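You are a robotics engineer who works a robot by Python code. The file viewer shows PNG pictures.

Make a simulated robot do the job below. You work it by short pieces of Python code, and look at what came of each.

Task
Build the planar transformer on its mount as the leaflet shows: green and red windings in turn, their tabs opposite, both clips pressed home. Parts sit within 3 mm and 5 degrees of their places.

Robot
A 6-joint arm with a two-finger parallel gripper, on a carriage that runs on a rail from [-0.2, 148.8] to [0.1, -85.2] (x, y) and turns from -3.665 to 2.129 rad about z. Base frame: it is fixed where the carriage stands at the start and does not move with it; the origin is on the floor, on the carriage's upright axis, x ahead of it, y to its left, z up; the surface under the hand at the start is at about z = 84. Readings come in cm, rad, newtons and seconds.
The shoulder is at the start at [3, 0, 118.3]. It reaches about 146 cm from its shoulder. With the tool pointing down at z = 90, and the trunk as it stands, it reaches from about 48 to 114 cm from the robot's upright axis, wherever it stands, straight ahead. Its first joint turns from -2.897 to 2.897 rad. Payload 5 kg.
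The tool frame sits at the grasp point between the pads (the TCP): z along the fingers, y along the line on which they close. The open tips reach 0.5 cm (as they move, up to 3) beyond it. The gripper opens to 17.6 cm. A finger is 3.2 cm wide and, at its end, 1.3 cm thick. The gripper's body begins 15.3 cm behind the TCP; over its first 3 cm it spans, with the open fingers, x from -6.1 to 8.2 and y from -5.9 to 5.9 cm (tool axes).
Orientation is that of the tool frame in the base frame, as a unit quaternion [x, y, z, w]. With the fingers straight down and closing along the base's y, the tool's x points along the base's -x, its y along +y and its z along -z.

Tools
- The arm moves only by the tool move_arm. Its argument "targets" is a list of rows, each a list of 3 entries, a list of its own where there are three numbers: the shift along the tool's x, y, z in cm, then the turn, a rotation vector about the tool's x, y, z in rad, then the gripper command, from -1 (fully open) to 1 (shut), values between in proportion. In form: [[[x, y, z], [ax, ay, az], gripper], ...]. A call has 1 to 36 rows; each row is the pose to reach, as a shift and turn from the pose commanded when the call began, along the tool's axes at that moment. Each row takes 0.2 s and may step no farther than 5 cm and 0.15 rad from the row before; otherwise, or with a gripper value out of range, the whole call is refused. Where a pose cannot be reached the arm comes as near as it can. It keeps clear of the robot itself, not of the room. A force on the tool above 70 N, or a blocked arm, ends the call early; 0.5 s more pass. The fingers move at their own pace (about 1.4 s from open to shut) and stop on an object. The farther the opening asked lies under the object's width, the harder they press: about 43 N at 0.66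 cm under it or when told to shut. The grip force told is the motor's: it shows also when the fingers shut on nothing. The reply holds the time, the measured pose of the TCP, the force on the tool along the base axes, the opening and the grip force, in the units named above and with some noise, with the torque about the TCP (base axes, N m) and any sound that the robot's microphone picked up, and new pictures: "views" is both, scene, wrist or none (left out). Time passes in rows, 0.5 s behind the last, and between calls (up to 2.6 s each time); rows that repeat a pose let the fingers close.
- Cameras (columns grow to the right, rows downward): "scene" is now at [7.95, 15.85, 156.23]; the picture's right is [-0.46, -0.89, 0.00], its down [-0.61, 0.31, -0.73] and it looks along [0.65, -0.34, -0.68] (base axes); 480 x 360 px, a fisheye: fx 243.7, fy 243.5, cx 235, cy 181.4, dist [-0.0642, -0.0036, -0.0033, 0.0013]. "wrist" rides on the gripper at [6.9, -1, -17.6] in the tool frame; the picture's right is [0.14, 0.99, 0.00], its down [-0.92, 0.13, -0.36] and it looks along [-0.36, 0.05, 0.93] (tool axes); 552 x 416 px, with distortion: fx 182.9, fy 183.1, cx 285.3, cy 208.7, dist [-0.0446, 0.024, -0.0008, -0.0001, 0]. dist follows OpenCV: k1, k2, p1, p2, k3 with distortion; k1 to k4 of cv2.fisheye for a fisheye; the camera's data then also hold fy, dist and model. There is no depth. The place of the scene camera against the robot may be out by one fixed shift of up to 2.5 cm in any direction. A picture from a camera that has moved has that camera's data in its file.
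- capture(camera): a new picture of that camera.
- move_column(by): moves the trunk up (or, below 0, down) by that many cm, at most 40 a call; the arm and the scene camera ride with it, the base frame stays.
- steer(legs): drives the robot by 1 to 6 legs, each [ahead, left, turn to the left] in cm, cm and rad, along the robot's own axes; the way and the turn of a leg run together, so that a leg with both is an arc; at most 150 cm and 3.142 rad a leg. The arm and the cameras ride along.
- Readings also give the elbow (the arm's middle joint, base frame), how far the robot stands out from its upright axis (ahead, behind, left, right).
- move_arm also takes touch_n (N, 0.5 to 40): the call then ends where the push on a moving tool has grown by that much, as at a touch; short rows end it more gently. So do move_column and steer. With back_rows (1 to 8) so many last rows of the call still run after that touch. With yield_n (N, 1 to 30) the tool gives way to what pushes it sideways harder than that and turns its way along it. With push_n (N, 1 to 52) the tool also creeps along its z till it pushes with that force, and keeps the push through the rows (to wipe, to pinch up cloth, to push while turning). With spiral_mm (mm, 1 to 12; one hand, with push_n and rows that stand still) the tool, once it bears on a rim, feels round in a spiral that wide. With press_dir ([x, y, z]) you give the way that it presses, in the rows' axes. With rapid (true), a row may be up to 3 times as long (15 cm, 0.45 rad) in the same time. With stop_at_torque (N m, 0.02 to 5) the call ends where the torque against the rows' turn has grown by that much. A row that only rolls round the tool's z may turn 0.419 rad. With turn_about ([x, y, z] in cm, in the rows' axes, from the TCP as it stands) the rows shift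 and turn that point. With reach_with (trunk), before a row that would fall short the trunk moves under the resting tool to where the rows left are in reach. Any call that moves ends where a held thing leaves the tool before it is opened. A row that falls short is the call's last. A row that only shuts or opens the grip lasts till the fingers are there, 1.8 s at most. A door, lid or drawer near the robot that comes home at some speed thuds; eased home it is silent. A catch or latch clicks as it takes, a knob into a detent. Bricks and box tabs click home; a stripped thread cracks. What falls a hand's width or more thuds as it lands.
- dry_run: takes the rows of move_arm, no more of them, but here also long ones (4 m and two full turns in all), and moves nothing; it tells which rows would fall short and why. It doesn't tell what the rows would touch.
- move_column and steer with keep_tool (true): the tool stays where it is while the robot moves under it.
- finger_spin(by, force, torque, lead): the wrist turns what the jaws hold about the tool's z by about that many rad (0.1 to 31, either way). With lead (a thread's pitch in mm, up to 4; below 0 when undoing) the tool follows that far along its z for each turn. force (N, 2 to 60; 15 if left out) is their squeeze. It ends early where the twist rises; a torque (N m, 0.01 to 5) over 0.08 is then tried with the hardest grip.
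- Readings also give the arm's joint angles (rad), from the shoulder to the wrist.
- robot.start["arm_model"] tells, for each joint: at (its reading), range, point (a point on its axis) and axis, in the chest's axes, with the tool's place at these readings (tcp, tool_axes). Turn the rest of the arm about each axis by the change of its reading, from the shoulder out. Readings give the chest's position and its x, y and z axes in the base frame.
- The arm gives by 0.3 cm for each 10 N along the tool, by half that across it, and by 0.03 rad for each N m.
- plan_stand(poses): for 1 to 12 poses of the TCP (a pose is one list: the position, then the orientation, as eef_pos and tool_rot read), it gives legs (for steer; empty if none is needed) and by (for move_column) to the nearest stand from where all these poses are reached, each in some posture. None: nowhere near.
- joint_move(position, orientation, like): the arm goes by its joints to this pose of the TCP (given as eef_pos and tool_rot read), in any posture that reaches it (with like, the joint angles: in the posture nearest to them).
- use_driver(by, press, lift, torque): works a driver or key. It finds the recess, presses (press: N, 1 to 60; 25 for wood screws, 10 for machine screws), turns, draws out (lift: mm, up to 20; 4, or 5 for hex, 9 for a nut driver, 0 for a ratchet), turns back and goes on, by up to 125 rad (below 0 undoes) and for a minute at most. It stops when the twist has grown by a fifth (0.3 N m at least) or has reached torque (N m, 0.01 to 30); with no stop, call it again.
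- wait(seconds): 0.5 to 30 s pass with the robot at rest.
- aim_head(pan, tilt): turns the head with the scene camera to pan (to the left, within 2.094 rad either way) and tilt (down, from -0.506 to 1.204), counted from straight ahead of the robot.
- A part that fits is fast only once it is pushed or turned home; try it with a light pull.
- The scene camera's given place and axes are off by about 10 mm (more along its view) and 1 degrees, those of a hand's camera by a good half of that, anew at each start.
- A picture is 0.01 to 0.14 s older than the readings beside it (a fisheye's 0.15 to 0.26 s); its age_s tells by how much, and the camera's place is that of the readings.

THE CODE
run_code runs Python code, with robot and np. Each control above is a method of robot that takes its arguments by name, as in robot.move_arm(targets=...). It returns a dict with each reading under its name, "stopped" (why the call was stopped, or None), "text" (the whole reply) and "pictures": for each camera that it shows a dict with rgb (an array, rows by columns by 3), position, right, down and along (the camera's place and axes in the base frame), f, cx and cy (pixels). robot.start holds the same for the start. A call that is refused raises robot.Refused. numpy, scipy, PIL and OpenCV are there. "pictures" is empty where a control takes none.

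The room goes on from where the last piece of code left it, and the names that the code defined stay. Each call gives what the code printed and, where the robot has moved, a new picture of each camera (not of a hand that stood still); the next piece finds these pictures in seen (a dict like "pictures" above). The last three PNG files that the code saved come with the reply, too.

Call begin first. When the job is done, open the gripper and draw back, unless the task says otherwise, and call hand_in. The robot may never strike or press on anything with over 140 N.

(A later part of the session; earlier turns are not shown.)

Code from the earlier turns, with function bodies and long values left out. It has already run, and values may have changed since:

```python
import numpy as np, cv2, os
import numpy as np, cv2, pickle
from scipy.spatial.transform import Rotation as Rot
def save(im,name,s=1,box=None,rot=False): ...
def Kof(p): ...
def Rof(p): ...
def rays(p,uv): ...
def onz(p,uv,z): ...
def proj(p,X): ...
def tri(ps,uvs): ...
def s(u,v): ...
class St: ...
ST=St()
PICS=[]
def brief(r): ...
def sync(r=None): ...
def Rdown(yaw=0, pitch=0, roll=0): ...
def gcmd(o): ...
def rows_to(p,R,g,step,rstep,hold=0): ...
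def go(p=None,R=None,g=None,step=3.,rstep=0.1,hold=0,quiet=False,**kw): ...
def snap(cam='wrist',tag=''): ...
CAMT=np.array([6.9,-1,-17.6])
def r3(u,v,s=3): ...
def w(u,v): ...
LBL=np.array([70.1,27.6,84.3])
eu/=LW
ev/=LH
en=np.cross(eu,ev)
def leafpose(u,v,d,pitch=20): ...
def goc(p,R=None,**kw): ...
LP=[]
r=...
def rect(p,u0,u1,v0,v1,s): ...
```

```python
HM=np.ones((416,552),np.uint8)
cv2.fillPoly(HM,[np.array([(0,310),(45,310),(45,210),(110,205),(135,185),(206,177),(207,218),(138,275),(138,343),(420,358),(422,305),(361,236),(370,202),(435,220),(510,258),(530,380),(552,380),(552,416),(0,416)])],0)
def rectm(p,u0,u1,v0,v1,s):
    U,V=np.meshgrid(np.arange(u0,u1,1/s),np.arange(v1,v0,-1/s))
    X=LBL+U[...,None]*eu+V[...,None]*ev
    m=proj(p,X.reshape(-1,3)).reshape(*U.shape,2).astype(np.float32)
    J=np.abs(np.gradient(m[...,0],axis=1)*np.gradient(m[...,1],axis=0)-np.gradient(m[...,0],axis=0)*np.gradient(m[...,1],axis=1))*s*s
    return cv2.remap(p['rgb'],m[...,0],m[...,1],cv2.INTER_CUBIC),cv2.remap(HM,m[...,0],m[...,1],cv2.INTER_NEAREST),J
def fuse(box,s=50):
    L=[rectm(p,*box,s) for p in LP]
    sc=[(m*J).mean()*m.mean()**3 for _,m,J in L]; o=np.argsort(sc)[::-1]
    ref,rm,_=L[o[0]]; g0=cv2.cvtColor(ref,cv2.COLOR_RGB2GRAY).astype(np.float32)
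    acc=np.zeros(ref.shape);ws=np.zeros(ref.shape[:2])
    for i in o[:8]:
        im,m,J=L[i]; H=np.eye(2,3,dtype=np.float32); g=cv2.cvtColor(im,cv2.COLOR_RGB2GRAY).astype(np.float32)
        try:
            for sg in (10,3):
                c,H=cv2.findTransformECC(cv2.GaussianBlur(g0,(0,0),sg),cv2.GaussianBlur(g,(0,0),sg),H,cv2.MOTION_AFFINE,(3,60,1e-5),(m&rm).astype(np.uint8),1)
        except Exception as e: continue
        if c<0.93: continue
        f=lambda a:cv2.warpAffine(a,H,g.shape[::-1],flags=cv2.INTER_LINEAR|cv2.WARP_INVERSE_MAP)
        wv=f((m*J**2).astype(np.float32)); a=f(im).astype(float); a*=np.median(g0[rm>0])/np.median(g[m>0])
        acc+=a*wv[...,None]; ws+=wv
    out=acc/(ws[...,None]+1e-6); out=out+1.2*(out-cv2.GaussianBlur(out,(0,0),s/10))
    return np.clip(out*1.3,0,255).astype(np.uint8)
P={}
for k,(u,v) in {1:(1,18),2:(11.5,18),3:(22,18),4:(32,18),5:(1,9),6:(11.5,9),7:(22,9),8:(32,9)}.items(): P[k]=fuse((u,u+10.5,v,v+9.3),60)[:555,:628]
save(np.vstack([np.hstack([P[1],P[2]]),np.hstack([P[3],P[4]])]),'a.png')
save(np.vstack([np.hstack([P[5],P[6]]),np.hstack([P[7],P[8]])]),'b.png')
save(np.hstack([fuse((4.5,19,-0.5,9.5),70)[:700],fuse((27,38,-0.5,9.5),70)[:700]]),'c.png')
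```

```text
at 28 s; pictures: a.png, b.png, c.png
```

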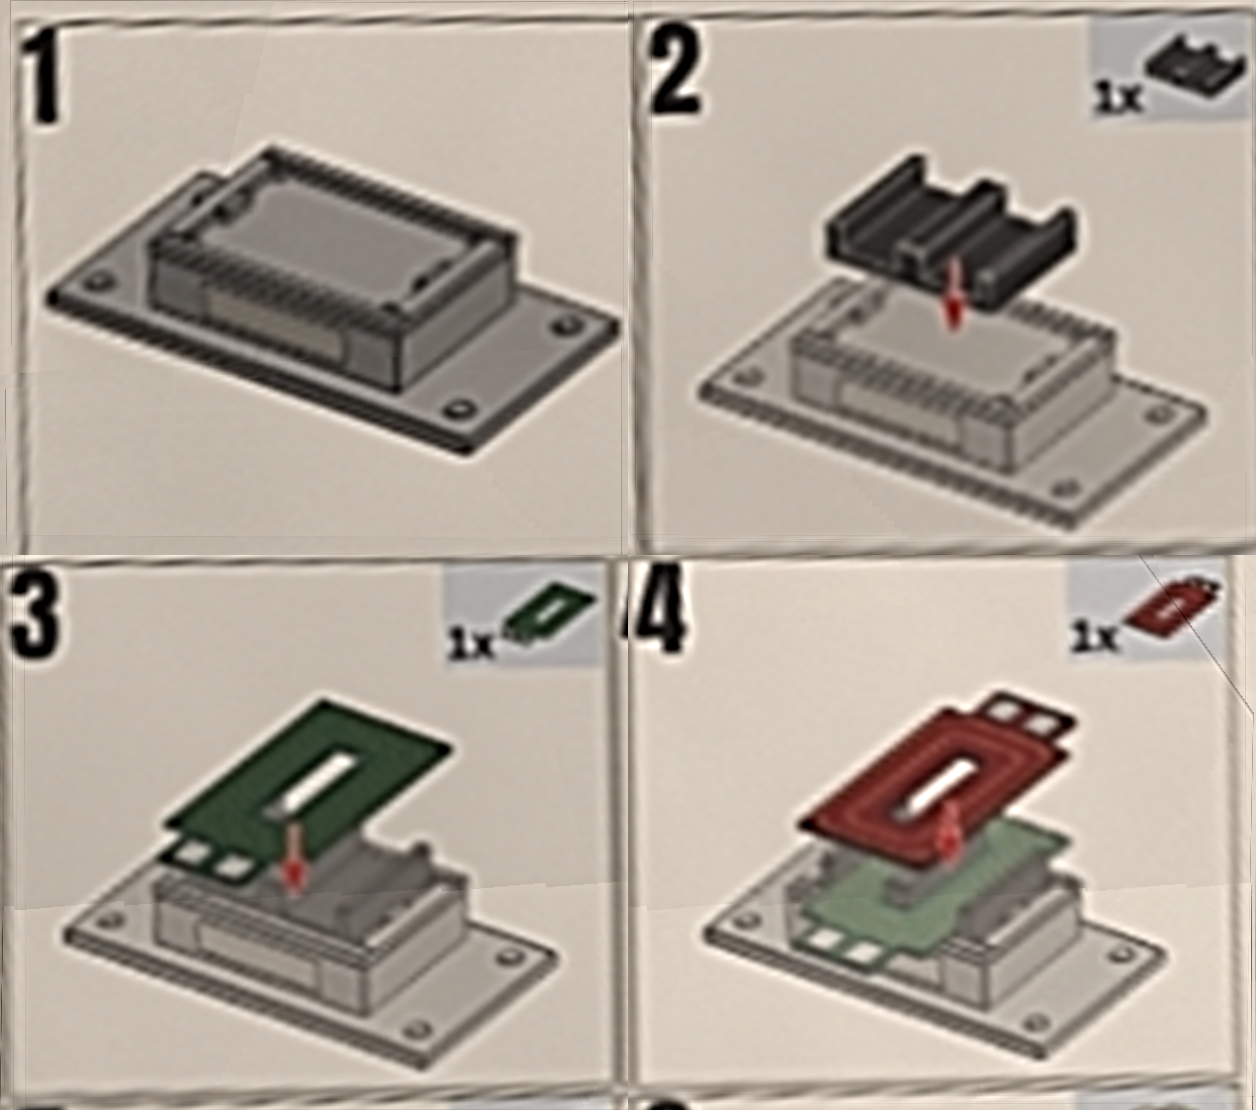

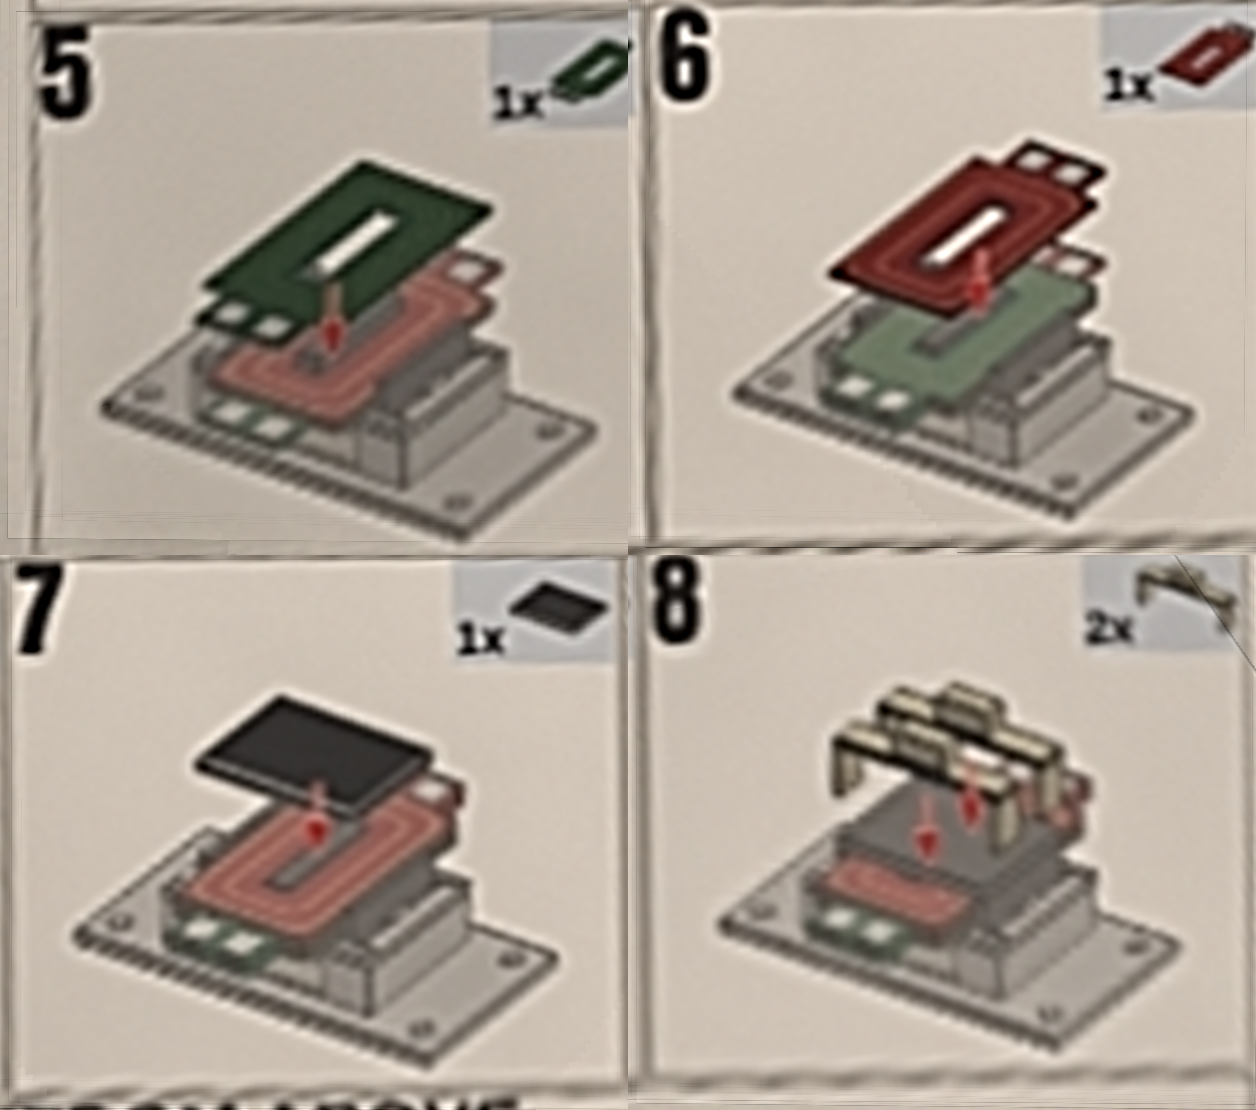

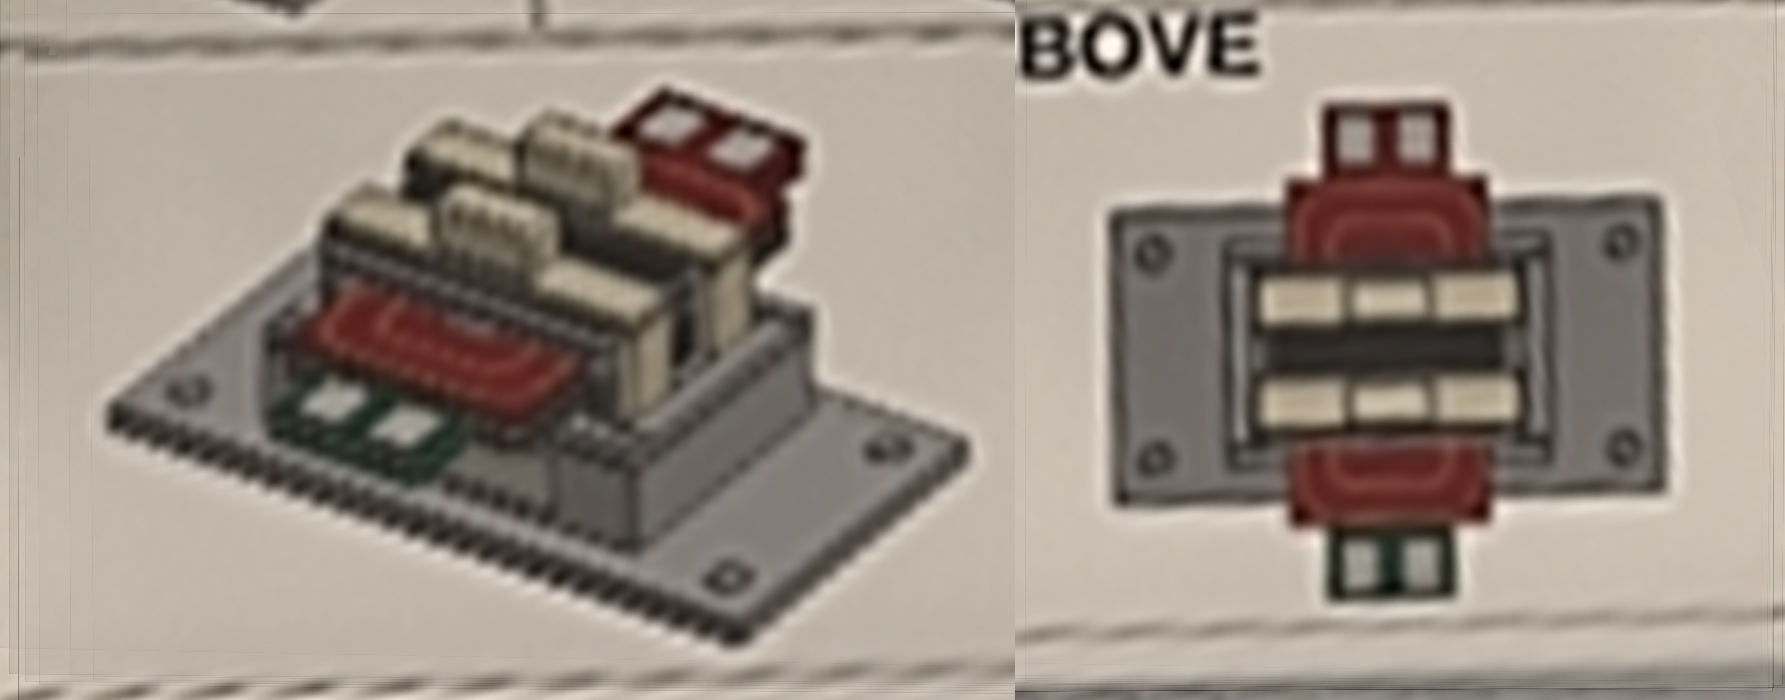

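```python
goc([66,10,102],Rdown(5,5),quiet=True); goc([66,-12,104],Rdown(0,0),quiet=True); goc([68,-30,100],Rdown(0,0),quiet=True)
SV=[]
for xy in [(68,-30),(66,-42),(66,-54),(62,-60),(76,-54),(86,-52),(90,-40),(88,-30),(78,-32)]:
    r=goc([*xy,98 if xy[0]<80 or xy[1]<-35 else 100],Rdown(0,0),quiet=True,hold=2)
    if r is None: continue
    SV.append(snap(tag='survey')); print(xy,r['eef_pos'],r['joint angles'])
save(SV[1]['rgb'],'a.png',3,rot=True);save(SV[2]['rgb'],'b.png',3,rot=True);save(SV[6]['rgb'],'c.png',3,rot=True)
```

```text
(68, -30) [68.18, -30.21, 97.99] [0.435, 0.632, 0.0, 1.923, 0.0, 0.583, -0.431]
(66, -42) [66.23, -42.13, 97.89] [0.59, 0.675, 0.0, 1.822, 0.007, 0.646, -0.592]
  !! pos err [ 0.24 -0.13 -0.17]
(66, -54) [66.24, -54.13, 97.83] [0.709, 0.756, 0.0, 1.635, 0.003, 0.75, -0.709]
(62, -60) [62.22, -60.11, 97.94] [0.794, 0.768, 0.0, 1.604, 0.005, 0.768, -0.796]
(76, -54) [76.2, -54.14, 97.97] [0.635, 0.853, 0.0, 1.407, -0.005, 0.883, -0.63]
(86, -52) [86.11, -52.12, 98.02] [0.56, 0.956, 0.0, 1.164, -0.003, 1.023, -0.555]
  !! pos err [ 0.07 -0.3   0.08]
(90, -40) [90.07, -40.3, 98.08] [0.431, 0.922, 0.0, 1.246, -0.003, 0.972, -0.426]
  !! pos err [ 0.03 -0.1   0.4 ]
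(88, -30) [88.03, -30.1, 100.4] [0.34, 0.82, 0.0, 1.422, -0.003, 0.895, -0.335]
  !! pos err [ 0.25 -0.2   0.19]
(78, -32) [78.25, -32.2, 98.19] [0.405, 0.737, 0.0, 1.674, 0.002, 0.73, -0.401]
at 45 s; pictures: scene, wrist, a.png, b.png, c.png
```

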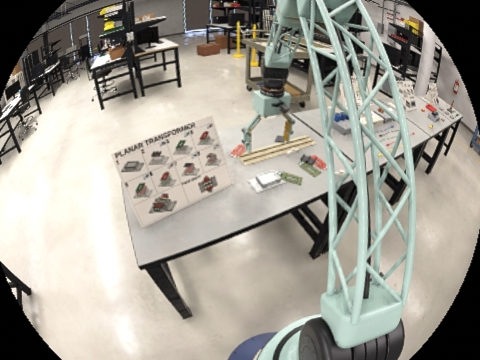

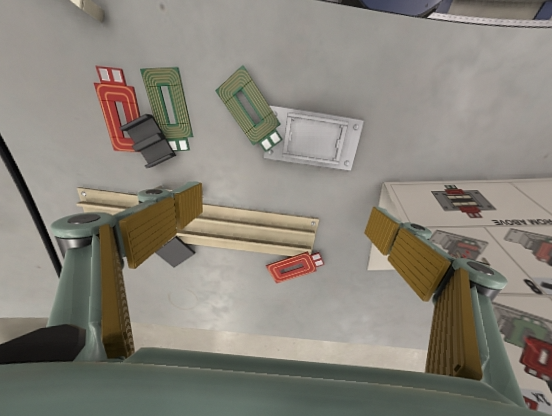

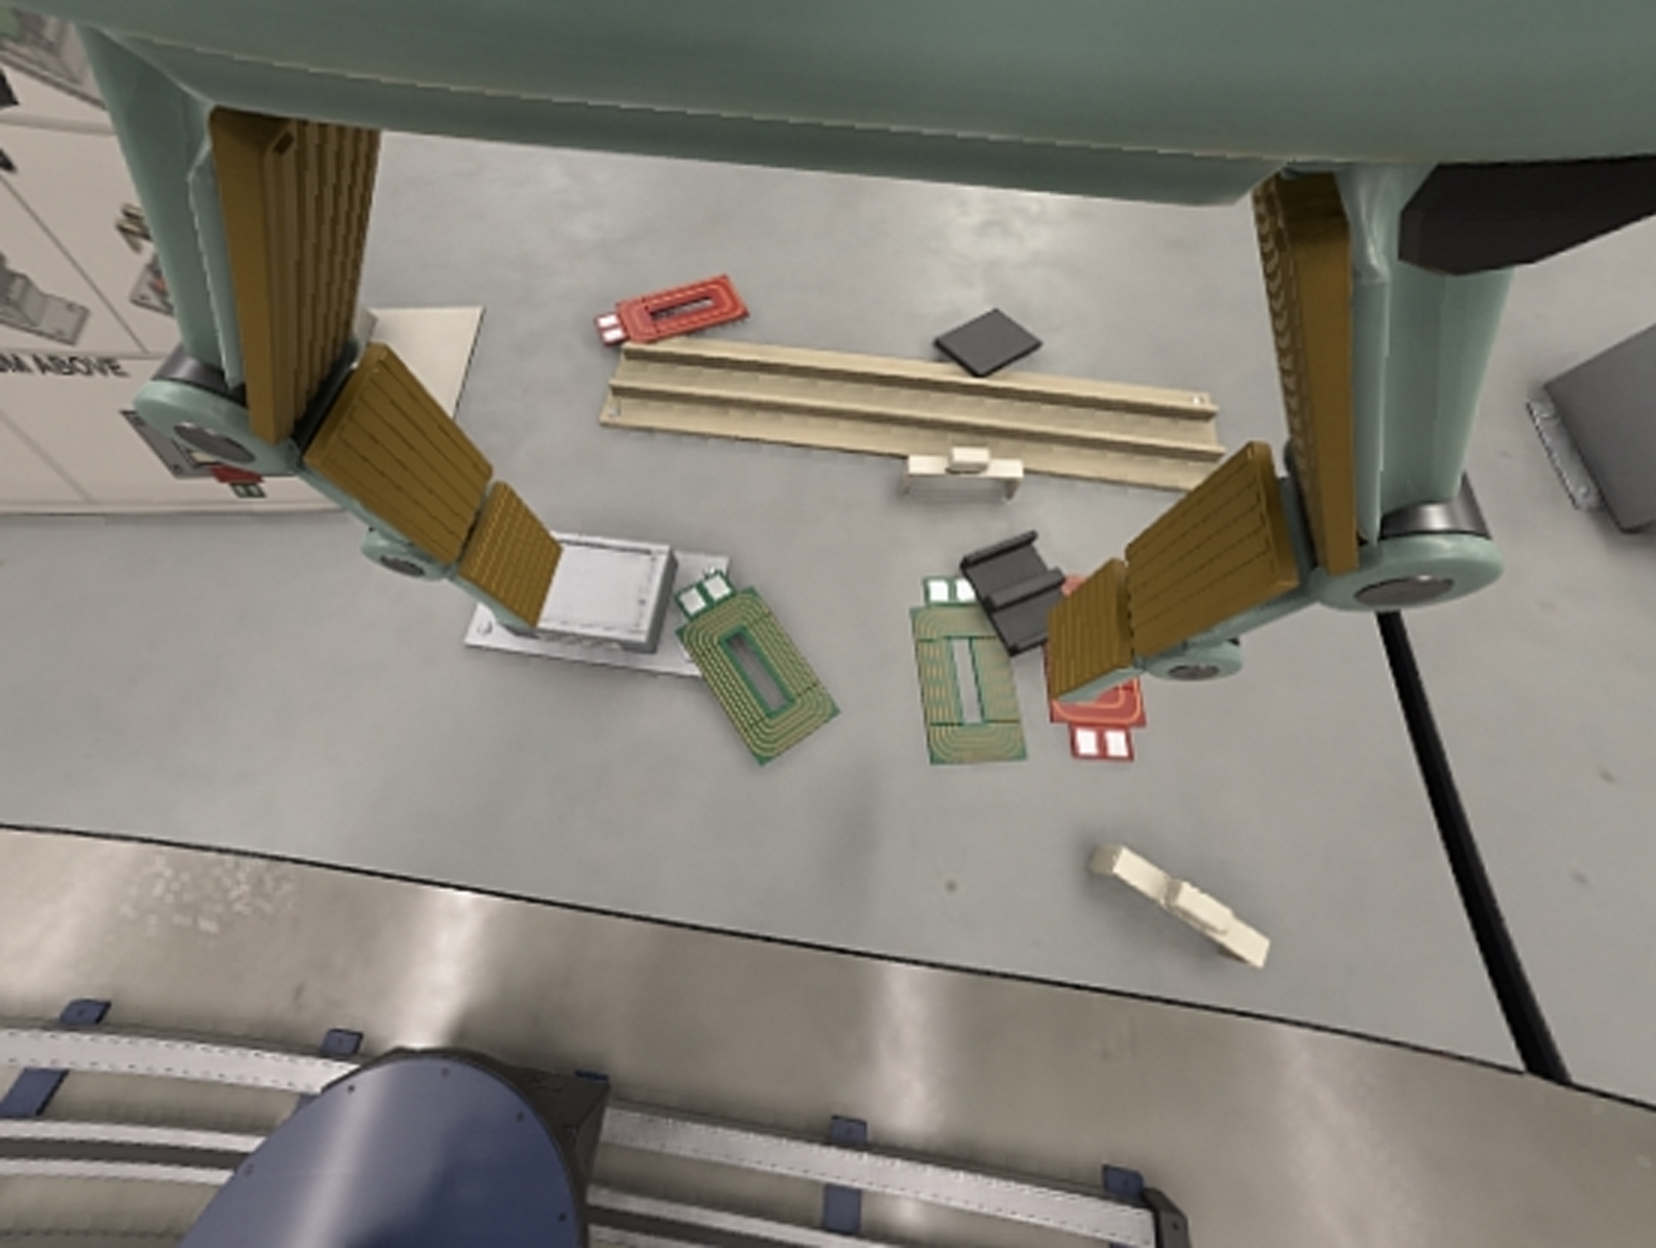

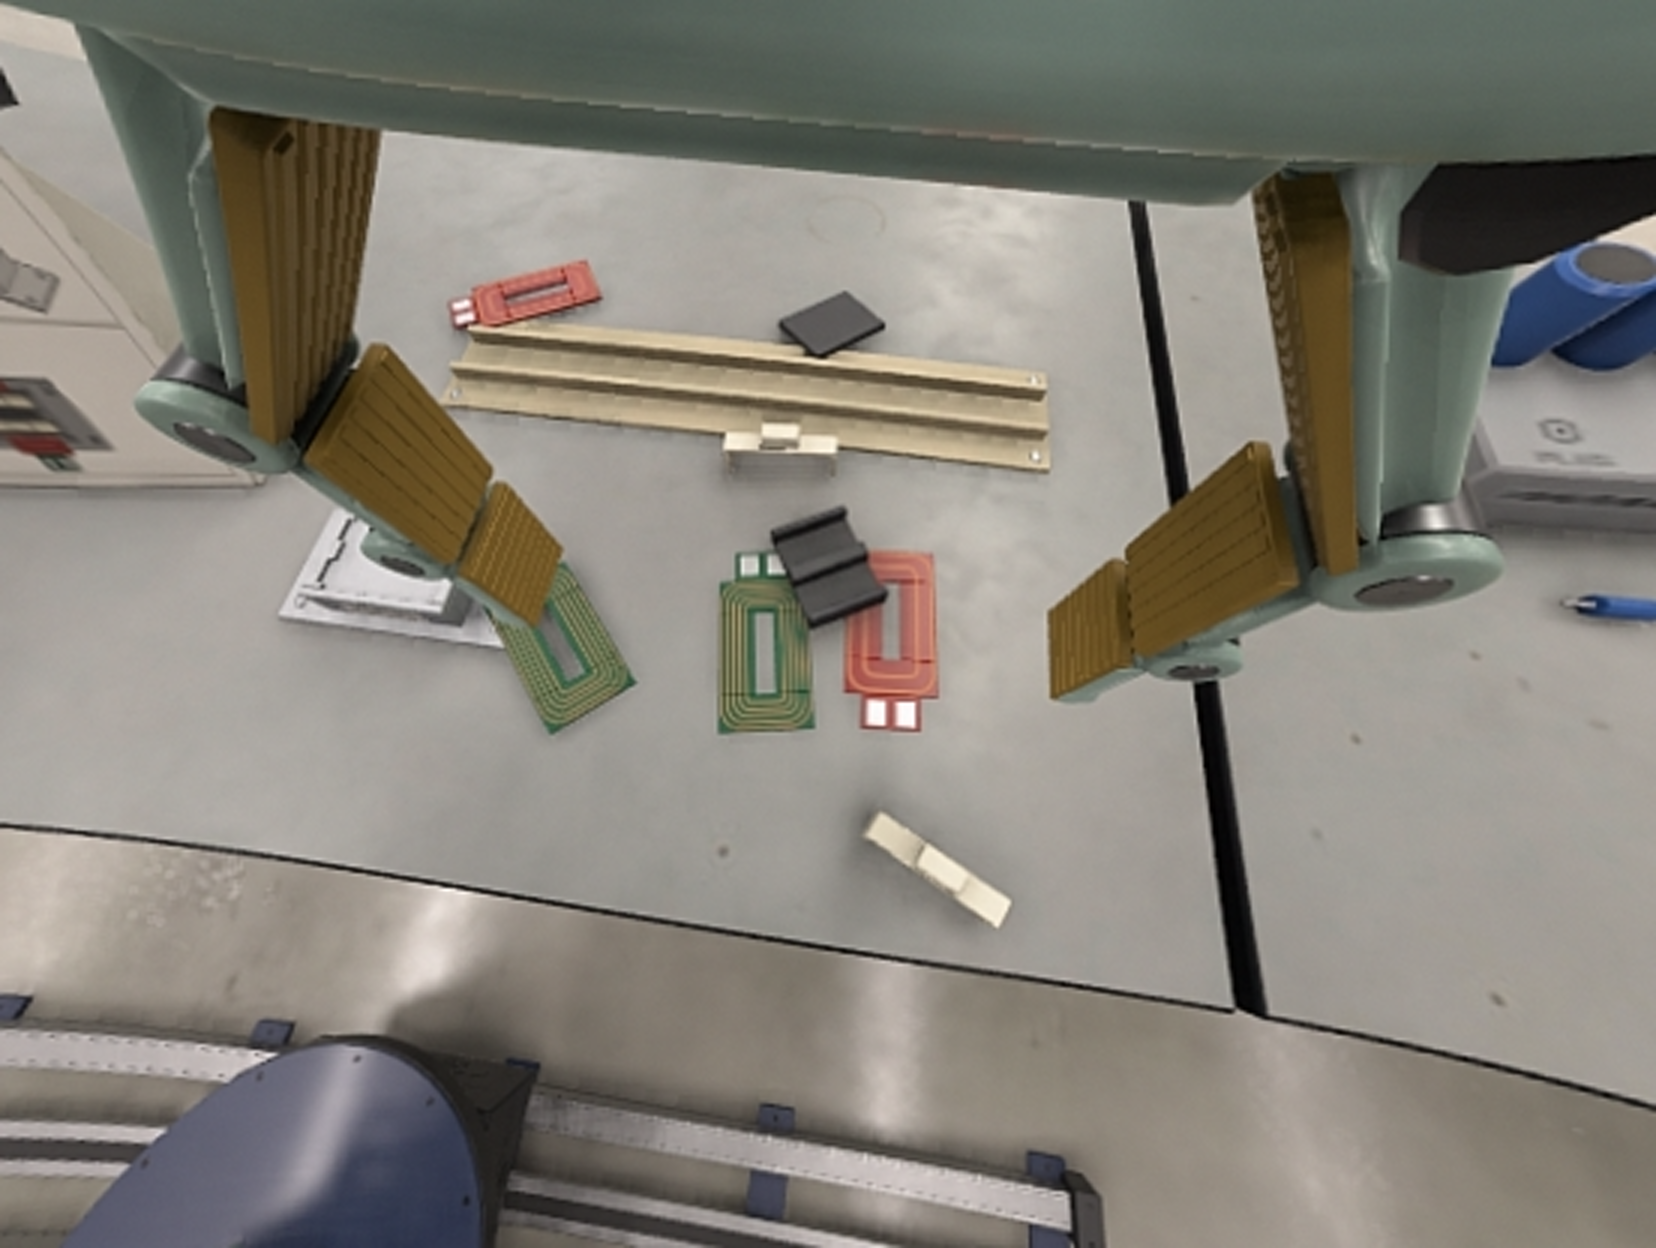

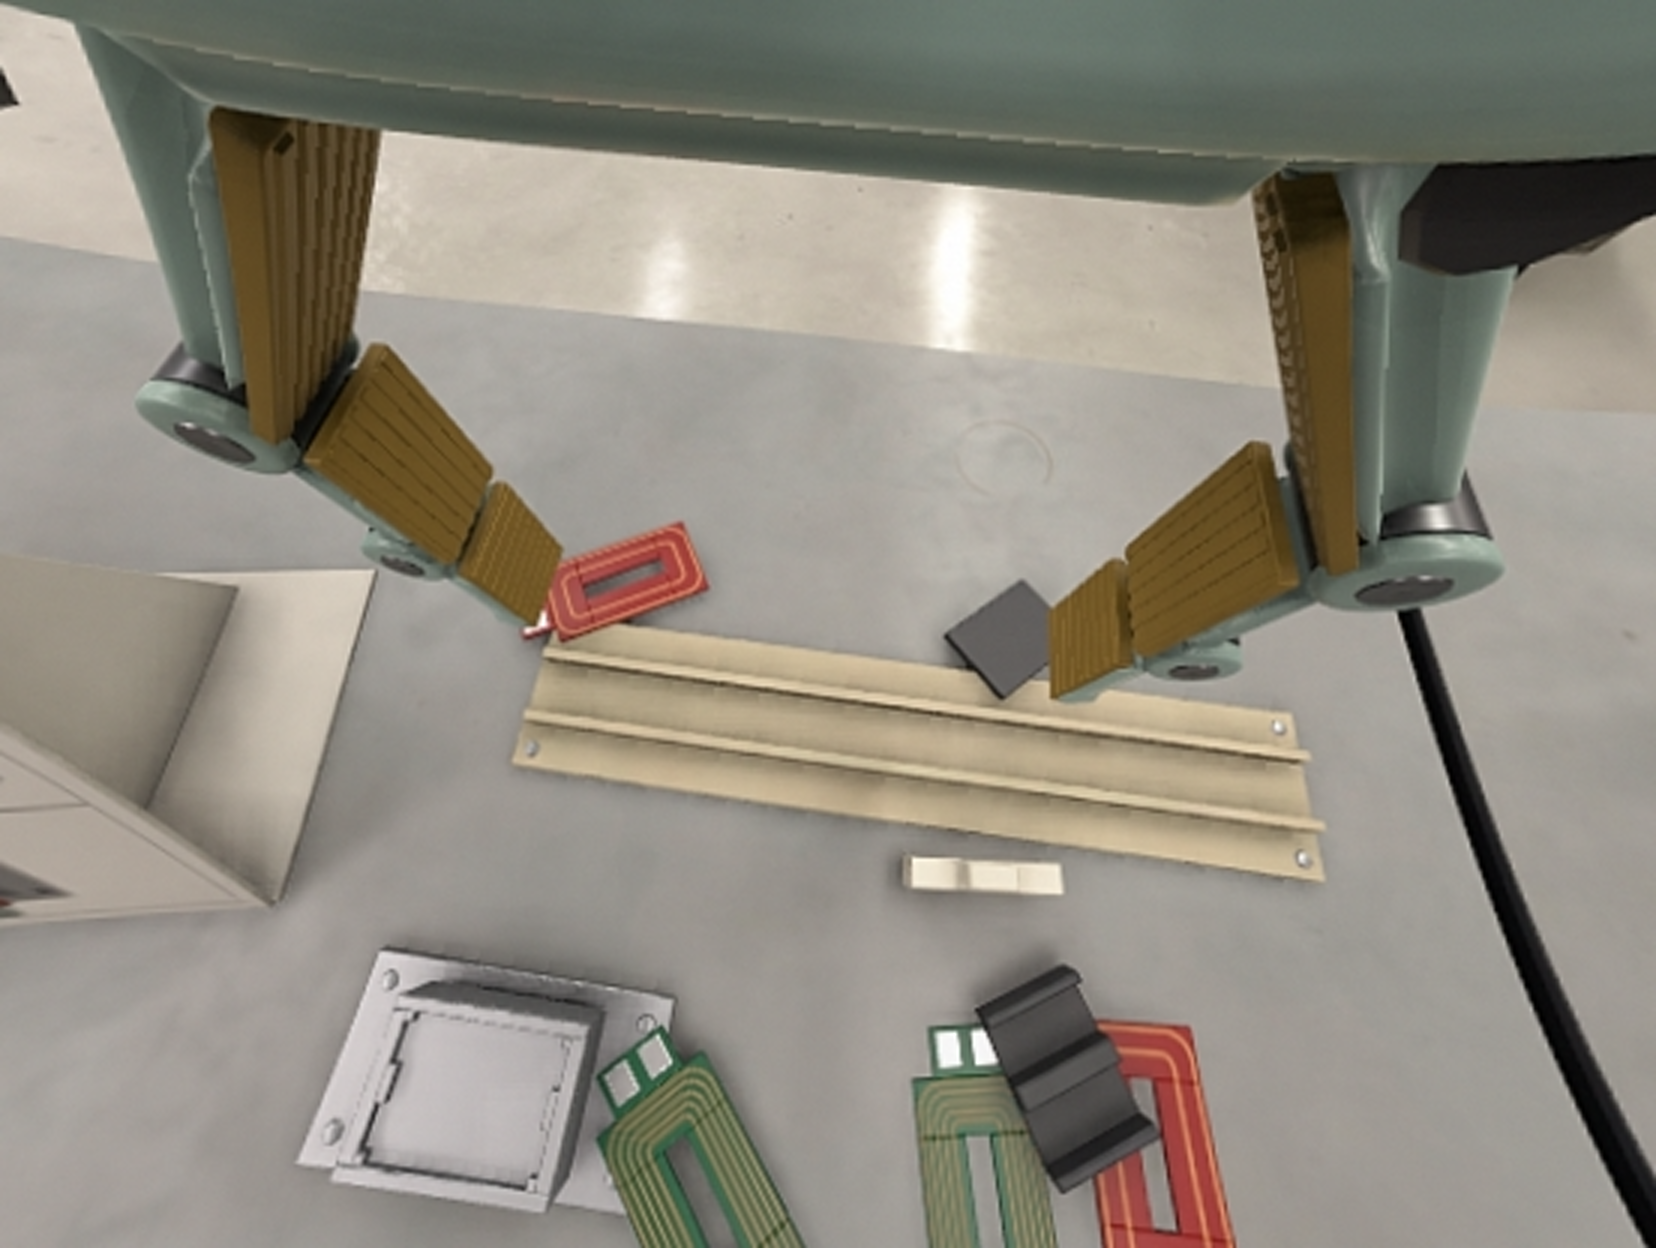

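```python
print(os.cpu_count())
np.set_printoptions(precision=3,suppress=True,linewidth=150)
for i in range(6):
    r=robot.wait(seconds=0.5); p=snap(); print(r['eef_pos'],r['tool_rot'],r['wrist_force'],r['joint angles'],p['position'],p['along'],p['right'])
print(ST.p)
import scipy; print(scipy.__version__,cv2.__version__)
```

```text
2
[78.26, -32.19, 98.18] [0.002, 1.0, 0.001, 0.001] [0.0, 0.3, 0.1] [0.405, 0.737, 0.0, 1.674, 0.0, 0.731, -0.401] [ 71.26 -33.03 115.92] [ 0.36   0.049 -0.932] [-0.135  0.991  0.001]
[78.26, -32.19, 98.18] [0.002, 1.0, 0.001, 0.001] [-0.4, 0.5, -0.4] [0.405, 0.737, 0.0, 1.674, 0.0, 0.73, -0.401] [ 71.26 -33.03 115.92] [ 0.36   0.049 -0.932] [-0.135  0.991  0.001]
[78.26, -32.19, 98.18] [0.002, 1.0, 0.001, 0.001] [0.3, -1.7, 0.7] [0.405, 0.737, 0.0, 1.674, 0.0, 0.73, -0.401] [ 71.26 -33.03 115.92] [ 0.36   0.049 -0.932] [-0.135  0.991  0.001]
[78.26, -32.19, 98.18] [0.002, 1.0, 0.001, 0.001] [-1.0, 0.3, 0.8] [0.405, 0.737, 0.0, 1.674, 0.0, 0.73, -0.401] [ 71.26 -33.03 115.92] [ 0.36   0.049 -0.932] [-0.135  0.991  0.001]
[78.26, -32.19, 98.18] [0.002, 1.0, 0.001, 0.001] [0.1, 0.3, -0.1] [0.405, 0.737, 0.0, 1.674, 0.0, 0.73, -0.401] [ 71.26 -33.03 115.92] [ 0.36   0.049 -0.932] [-0.135  0.991  0.001]
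[78.26, -32.19, 98.18] [0.002, 1.0, 0.001, 0.001] [0.0, 0.7, 0.1] [0.405, 0.737, 0.0, 1.674, 0.0, 0.73, -0.401] [ 71.26 -33.03 115.92] [ 0.36   0.049 -0.932] [-0.135  0.991  0.001]
[ 78. -32.  98.]
1.16.1 4.12.0
at 49 s; pictures: scene, wrist
```

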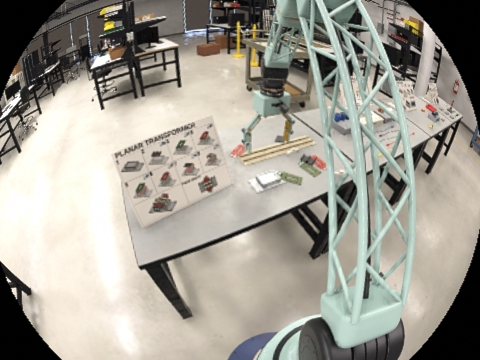

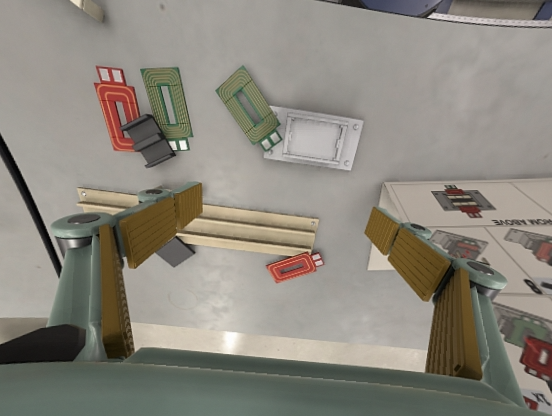

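```python
r=go([76,-38,104],Rdown(0,0))
r=robot.steer(legs=[[0,-32,0]],keep_tool=True); ST.last=r; print(r['text']); sync(r)
r=robot.aim_head(pan=-0.3,tilt=0.8); ST.last=r
```

```text
t 49.6 pos [76.13, -38.04, 104.08] rot [0.002, 1.0, 0.002, 0.003] F [0.8, -0.4, 0.2] T [-0.03, 0.05, 0.01] open 17.59 ff 0.0 stop None
   > joints allow a turn about the tool's z of: [3.491, -2.443]
time: 56.6
eef_pos: [76.12, -38.23, 104.05]
tool_rot: [0.0, 1.0, 0.001, 0.001]
wrist_force: [-0.2, 0.0, 0.3]
torque: [-0.03, 0.02, -0.03]
opening: 17.59
finger_force: 0.0
joint angles: [0.084, 0.579, 0.0, 1.855, 0.0, 0.703, -0.08]
elbow: [42.24, -35.57, 170.17]
trunk travel left (down, up): [-15.0, 20.0]
robot x, y, heading: [-0.14, -32.53, 0.004]
stands out: [82.2, 24.7, 204.1, 76.0]
chest position: [0.12, -32.14, 118.26]
chest axes: [[1.0, 0.0024, -0.0001], [-0.0024, 1.0, -0.0001], [0.0001, 0.0001, 1.0]]
head pan, tilt: [-0.478, 0.752]
at 58 s; pictures: scene, wrist
```

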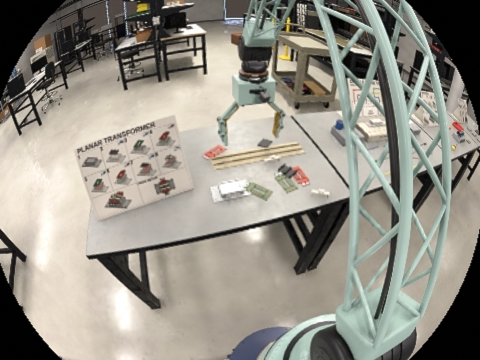

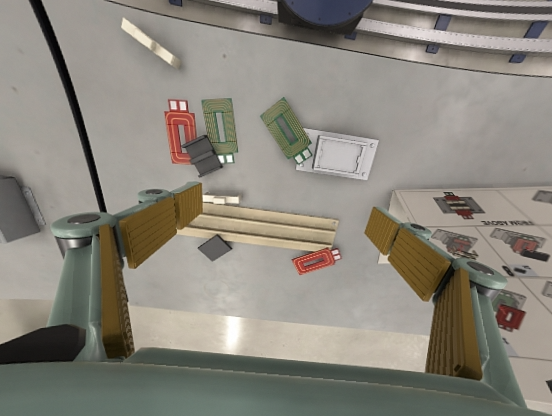

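```python
# nominal camera rotation in tool frame, from pictures so far
Rs=[];ts=[]
for p in PICS:
    if p.get('rot') is None: continue
    Rt=Rot.from_quat(p['rot']); Rs.append(Rt.inv()*Rot.from_matrix(Rof(p).T)); ts.append(Rt.inv().apply(np.array(p['position'])-np.array(p['eef'])))
RCN=Rot.concatenate(Rs).mean(); TCN=np.mean(ts,0); print(RCN.as_matrix().T,TCN,np.std(ts,0),np.std([(RCN.inv()*r).as_rotvec() for r in Rs],0))
lib3=r'''
def meas(r=None):
    r=r or ST.last
    return np.array(r['eef_pos'],float),Rot.from_quat(r['tool_rot'])
def mkrows(d,rv,g,step,rstep,hold=0,ease=True):
    n=max(1,int(np.ceil(max(np.linalg.norm(d)/step,np.linalg.norm(rv)/rstep)-1e-9)))
    f=[i/n for i in range(1,n+1)]
    if ease and n>=3: f=[0.35/n]+f[:-1]+[1-0.35/n,1]
    return [[(d*k).tolist(),(rv*k).tolist(),g] for k in f+[1]*hold]
def rel(dp=(0,0,0),dR=None,g=None,step=2.5,rstep=0.1,hold=0,quiet=False,ease=True,**kw):
    # shift dp (base axes) and turn dR (base-frame Rotation) from the commanded pose
    g=ST.g if g is None else g; _,R=meas()
    d=R.inv().apply(np.array(dp,float)); rv=np.zeros(3) if dR is None else R.inv().apply(dR.as_rotvec())
    rows=mkrows(d,rv,g,step,rstep,hold,ease); assert len(rows)<=36,len(rows)
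    r=robot.move_arm(targets=rows,**kw); ST.last=r; ST.g=g; ST.p,ST.R=meas()
    if not quiet or r['stopped'] or 'out of reach' in r['text']: brief(r)
    return r
def go(p=None,R=None,g=None,step=3.,rstep=0.12,hold=0,quiet=True,fine=0,**kw):
    p0,R0=meas(); p=p0 if p is None else np.array(p,float); R=R0 if R is None else R
    while True:
        p0,R0=meas(); d=p-p0; rv=(R*R0.inv()).as_rotvec()
        n=max(np.linalg.norm(d)/step,np.linalg.norm(rv)/rstep); k=min(1,30/max(n,1e-9))
        r=rel(d*k,Rot.from_rotvec(rv*k),g,step,rstep,hold,quiet=True,**kw)
        if r['stopped'] or 'out of reach' in r['text']: raise RuntimeError('move ended early')
        if k==1: break
    for i in range(fine):
        p0,R0=meas(); d=p-p0; dR=R*R0.inv()
        if np.linalg.norm(d)<0.025 and dR.magnitude()<0.003: break
        r=rel(d,dR,g,step,rstep,1,quiet=True)
    if not quiet: brief(r)
    return r
def yawof(R):
    x=-R.apply([1,0,0]); return np.degrees(np.arctan2(x[1],x[0]))
def snap(cam='wrist',tag='',settle=True):
    if settle: ST.last=robot.wait(seconds=0.5)
    r=robot.capture(camera=cam); p=r['pictures'][cam]; p['tag']=tag
    p['eef']=ST.last['eef_pos']; p['rot']=ST.last['tool_rot']; p['opening']=ST.last['opening']; p['q']=ST.last['joint angles']
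    PICS.append(p); return p
'''
open('lib3.py','w').write(lib3); exec(lib3)
CAL=[]
def view(x,y,z,yaw,pitch=0,roll=0):
    go([x,y,z],Rdown(yaw,pitch,roll)); p=snap(tag='cal'); CAL.append(p); print((x,y,z,yaw),p['eef'],p['q'])
for v in [(72,-36,93,0),(72,-48,93,0),(68,-56,93,0),(80,-48,96,0),(72,-46,104,0,10),(70,-46,93,-45),(70,-52,93,-90),(70,-42,93,-90),(72,-32,94,-90),(84,-44,97,-90),(70,-46,94,-130)]:
    view(*v)
```

```text
[[ 0.138  0.99   0.   ]
 [-0.923  0.129 -0.362]
 [-0.358  0.05   0.932]] [  6.929  -0.94  -17.68 ] [0.049 0.096 0.083] [0.001 0.001 0.001]
(72, -36, 93, 0) [71.98, -36.02, 92.97] [0.056, 0.672, 0.0, 2.005, -0.002, 0.461, -0.052]
(72, -48, 93, 0) [72.15, -47.99, 93.05] [0.225, 0.686, 0.0, 1.963, -0.01, 0.492, -0.213]
(68, -56, 93, 0) [68.0, -55.93, 93.0] [0.351, 0.672, 0.0, 2.005, -0.01, 0.464, -0.34]
(80, -48, 96, 0) [79.95, -47.94, 95.86] [0.206, 0.724, 0.0, 1.768, 0.005, 0.649, -0.208]
(72, -46, 104, 0) [72.05, -46.16, 104.24] [0.22, 0.492, 0.0, 2.053, 0.096, 0.429, -0.3]
(70, -46, 93, -45) [69.75, -45.9, 92.82] [0.202, 0.667, 0.0, 2.025, -0.012, 0.452, 0.6]
(70, -52, 93, -90) [70.16, -52.06, 93.35] [0.29, 0.677, 0.0, 1.983, 0.0, 0.482, 1.278]
(70, -42, 93, -90) [70.02, -41.88, 92.93] [0.15, 0.661, 0.0, 2.04, 0.014, 0.438, 1.415]
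(72, -32, 94, -90) [72.1, -31.97, 93.72] [0.0, 0.66, 0.0, 2.007, 0.0, 0.473, 1.573]
(84, -44, 97, -90) [83.87, -44.01, 97.19] [0.148, 0.747, 0.0, 1.679, 0.0, 0.714, 1.424]
(70, -46, 94, -130) [69.83, -46.15, 93.9] [0.206, 0.653, 0.0, 2.023, -0.01, 0.463, 2.072]
at 83 s; pictures: scene, wrist
```

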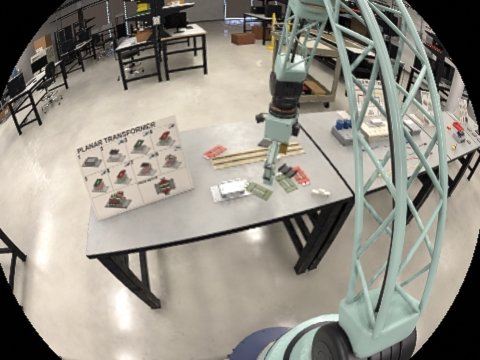

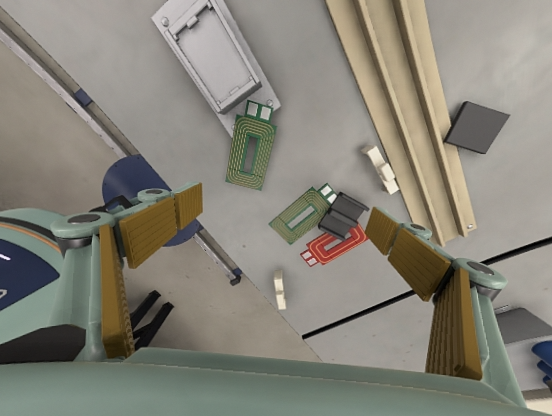

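```python
for v in [(70,-46,100,-60,-15),(70,-46,96,0,-18),(70,-46,94,45),(70,-52,93,90),(70,-42,93,90),(72,-32,94,90),(84,-46,97,90),(70,-46,100,90,18),(70,-46,94,135),(68,-46,95,160),(70,-46,102,100,-10,12),(74,-44,100,30,0,-15),(74,-44,100,0,0,0)]:
    view(*v)
save(CAL[6]['rgb'],'a.png',4,(140,60,420,340),rot=True);save(CAL[8]['rgb'],'b.png',4,(140,60,420,340),rot=True);save(CAL[20]['rgb'],'c.png',3,rot=True)
```

```text
(70, -46, 100, -60) [70.22, -46.04, 99.96] [0.293, 0.653, 0.0, 1.85, 0.241, 0.848, 0.578]
(70, -46, 96, 0) [69.92, -45.81, 96.08] [0.18, 0.738, 0.0, 1.778, -0.063, 0.93, -0.133]
(70, -46, 94, 45) [70.04, -46.16, 94.06] [0.208, 0.653, 0.0, 2.016, 0.0, 0.473, -0.993]
(70, -52, 93, 90) [70.0, -51.8, 93.09] [0.288, 0.679, 0.0, 1.984, 0.003, 0.482, -1.866]
(70, -42, 93, 90) [70.05, -42.22, 93.04] [0.15, 0.661, 0.0, 2.035, 0.0, 0.445, -1.716]
(72, -32, 94, 90) [72.1, -31.82, 93.73] [-0.003, 0.661, 0.0, 2.004, 0.0, 0.475, -1.562]
(84, -46, 97, 90) [84.14, -46.29, 97.02] [0.171, 0.754, 0.0, 1.663, -0.005, 0.726, -1.742]
(70, -46, 100, 90) [69.86, -45.75, 100.05] [0.344, 0.62, 0.0, 1.941, 0.447, 0.74, -2.267]
(70, -46, 94, 135) [70.0, -45.89, 94.04] [0.204, 0.653, 0.0, 2.014, 0.003, 0.476, -2.56]
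(68, -46, 95, 160) [68.09, -46.06, 94.81] [0.213, 0.623, 0.0, 2.063, 0.002, 0.454, -3.004]
(70, -46, 102, 100) [69.92, -46.19, 102.07] [0.099, 0.613, 0.0, 1.876, -0.302, 0.836, -1.599]
(74, -44, 100, 30) [74.1, -43.73, 100.08] [0.066, 0.574, 0.0, 2.032, -0.517, 0.443, -0.129]
(74, -44, 100, 0) [73.92, -44.2, 100.09] [0.171, 0.609, 0.0, 1.913, 0.007, 0.62, -0.176]
at 119 s; pictures: scene, wrist, a.png, b.png, c.png
```

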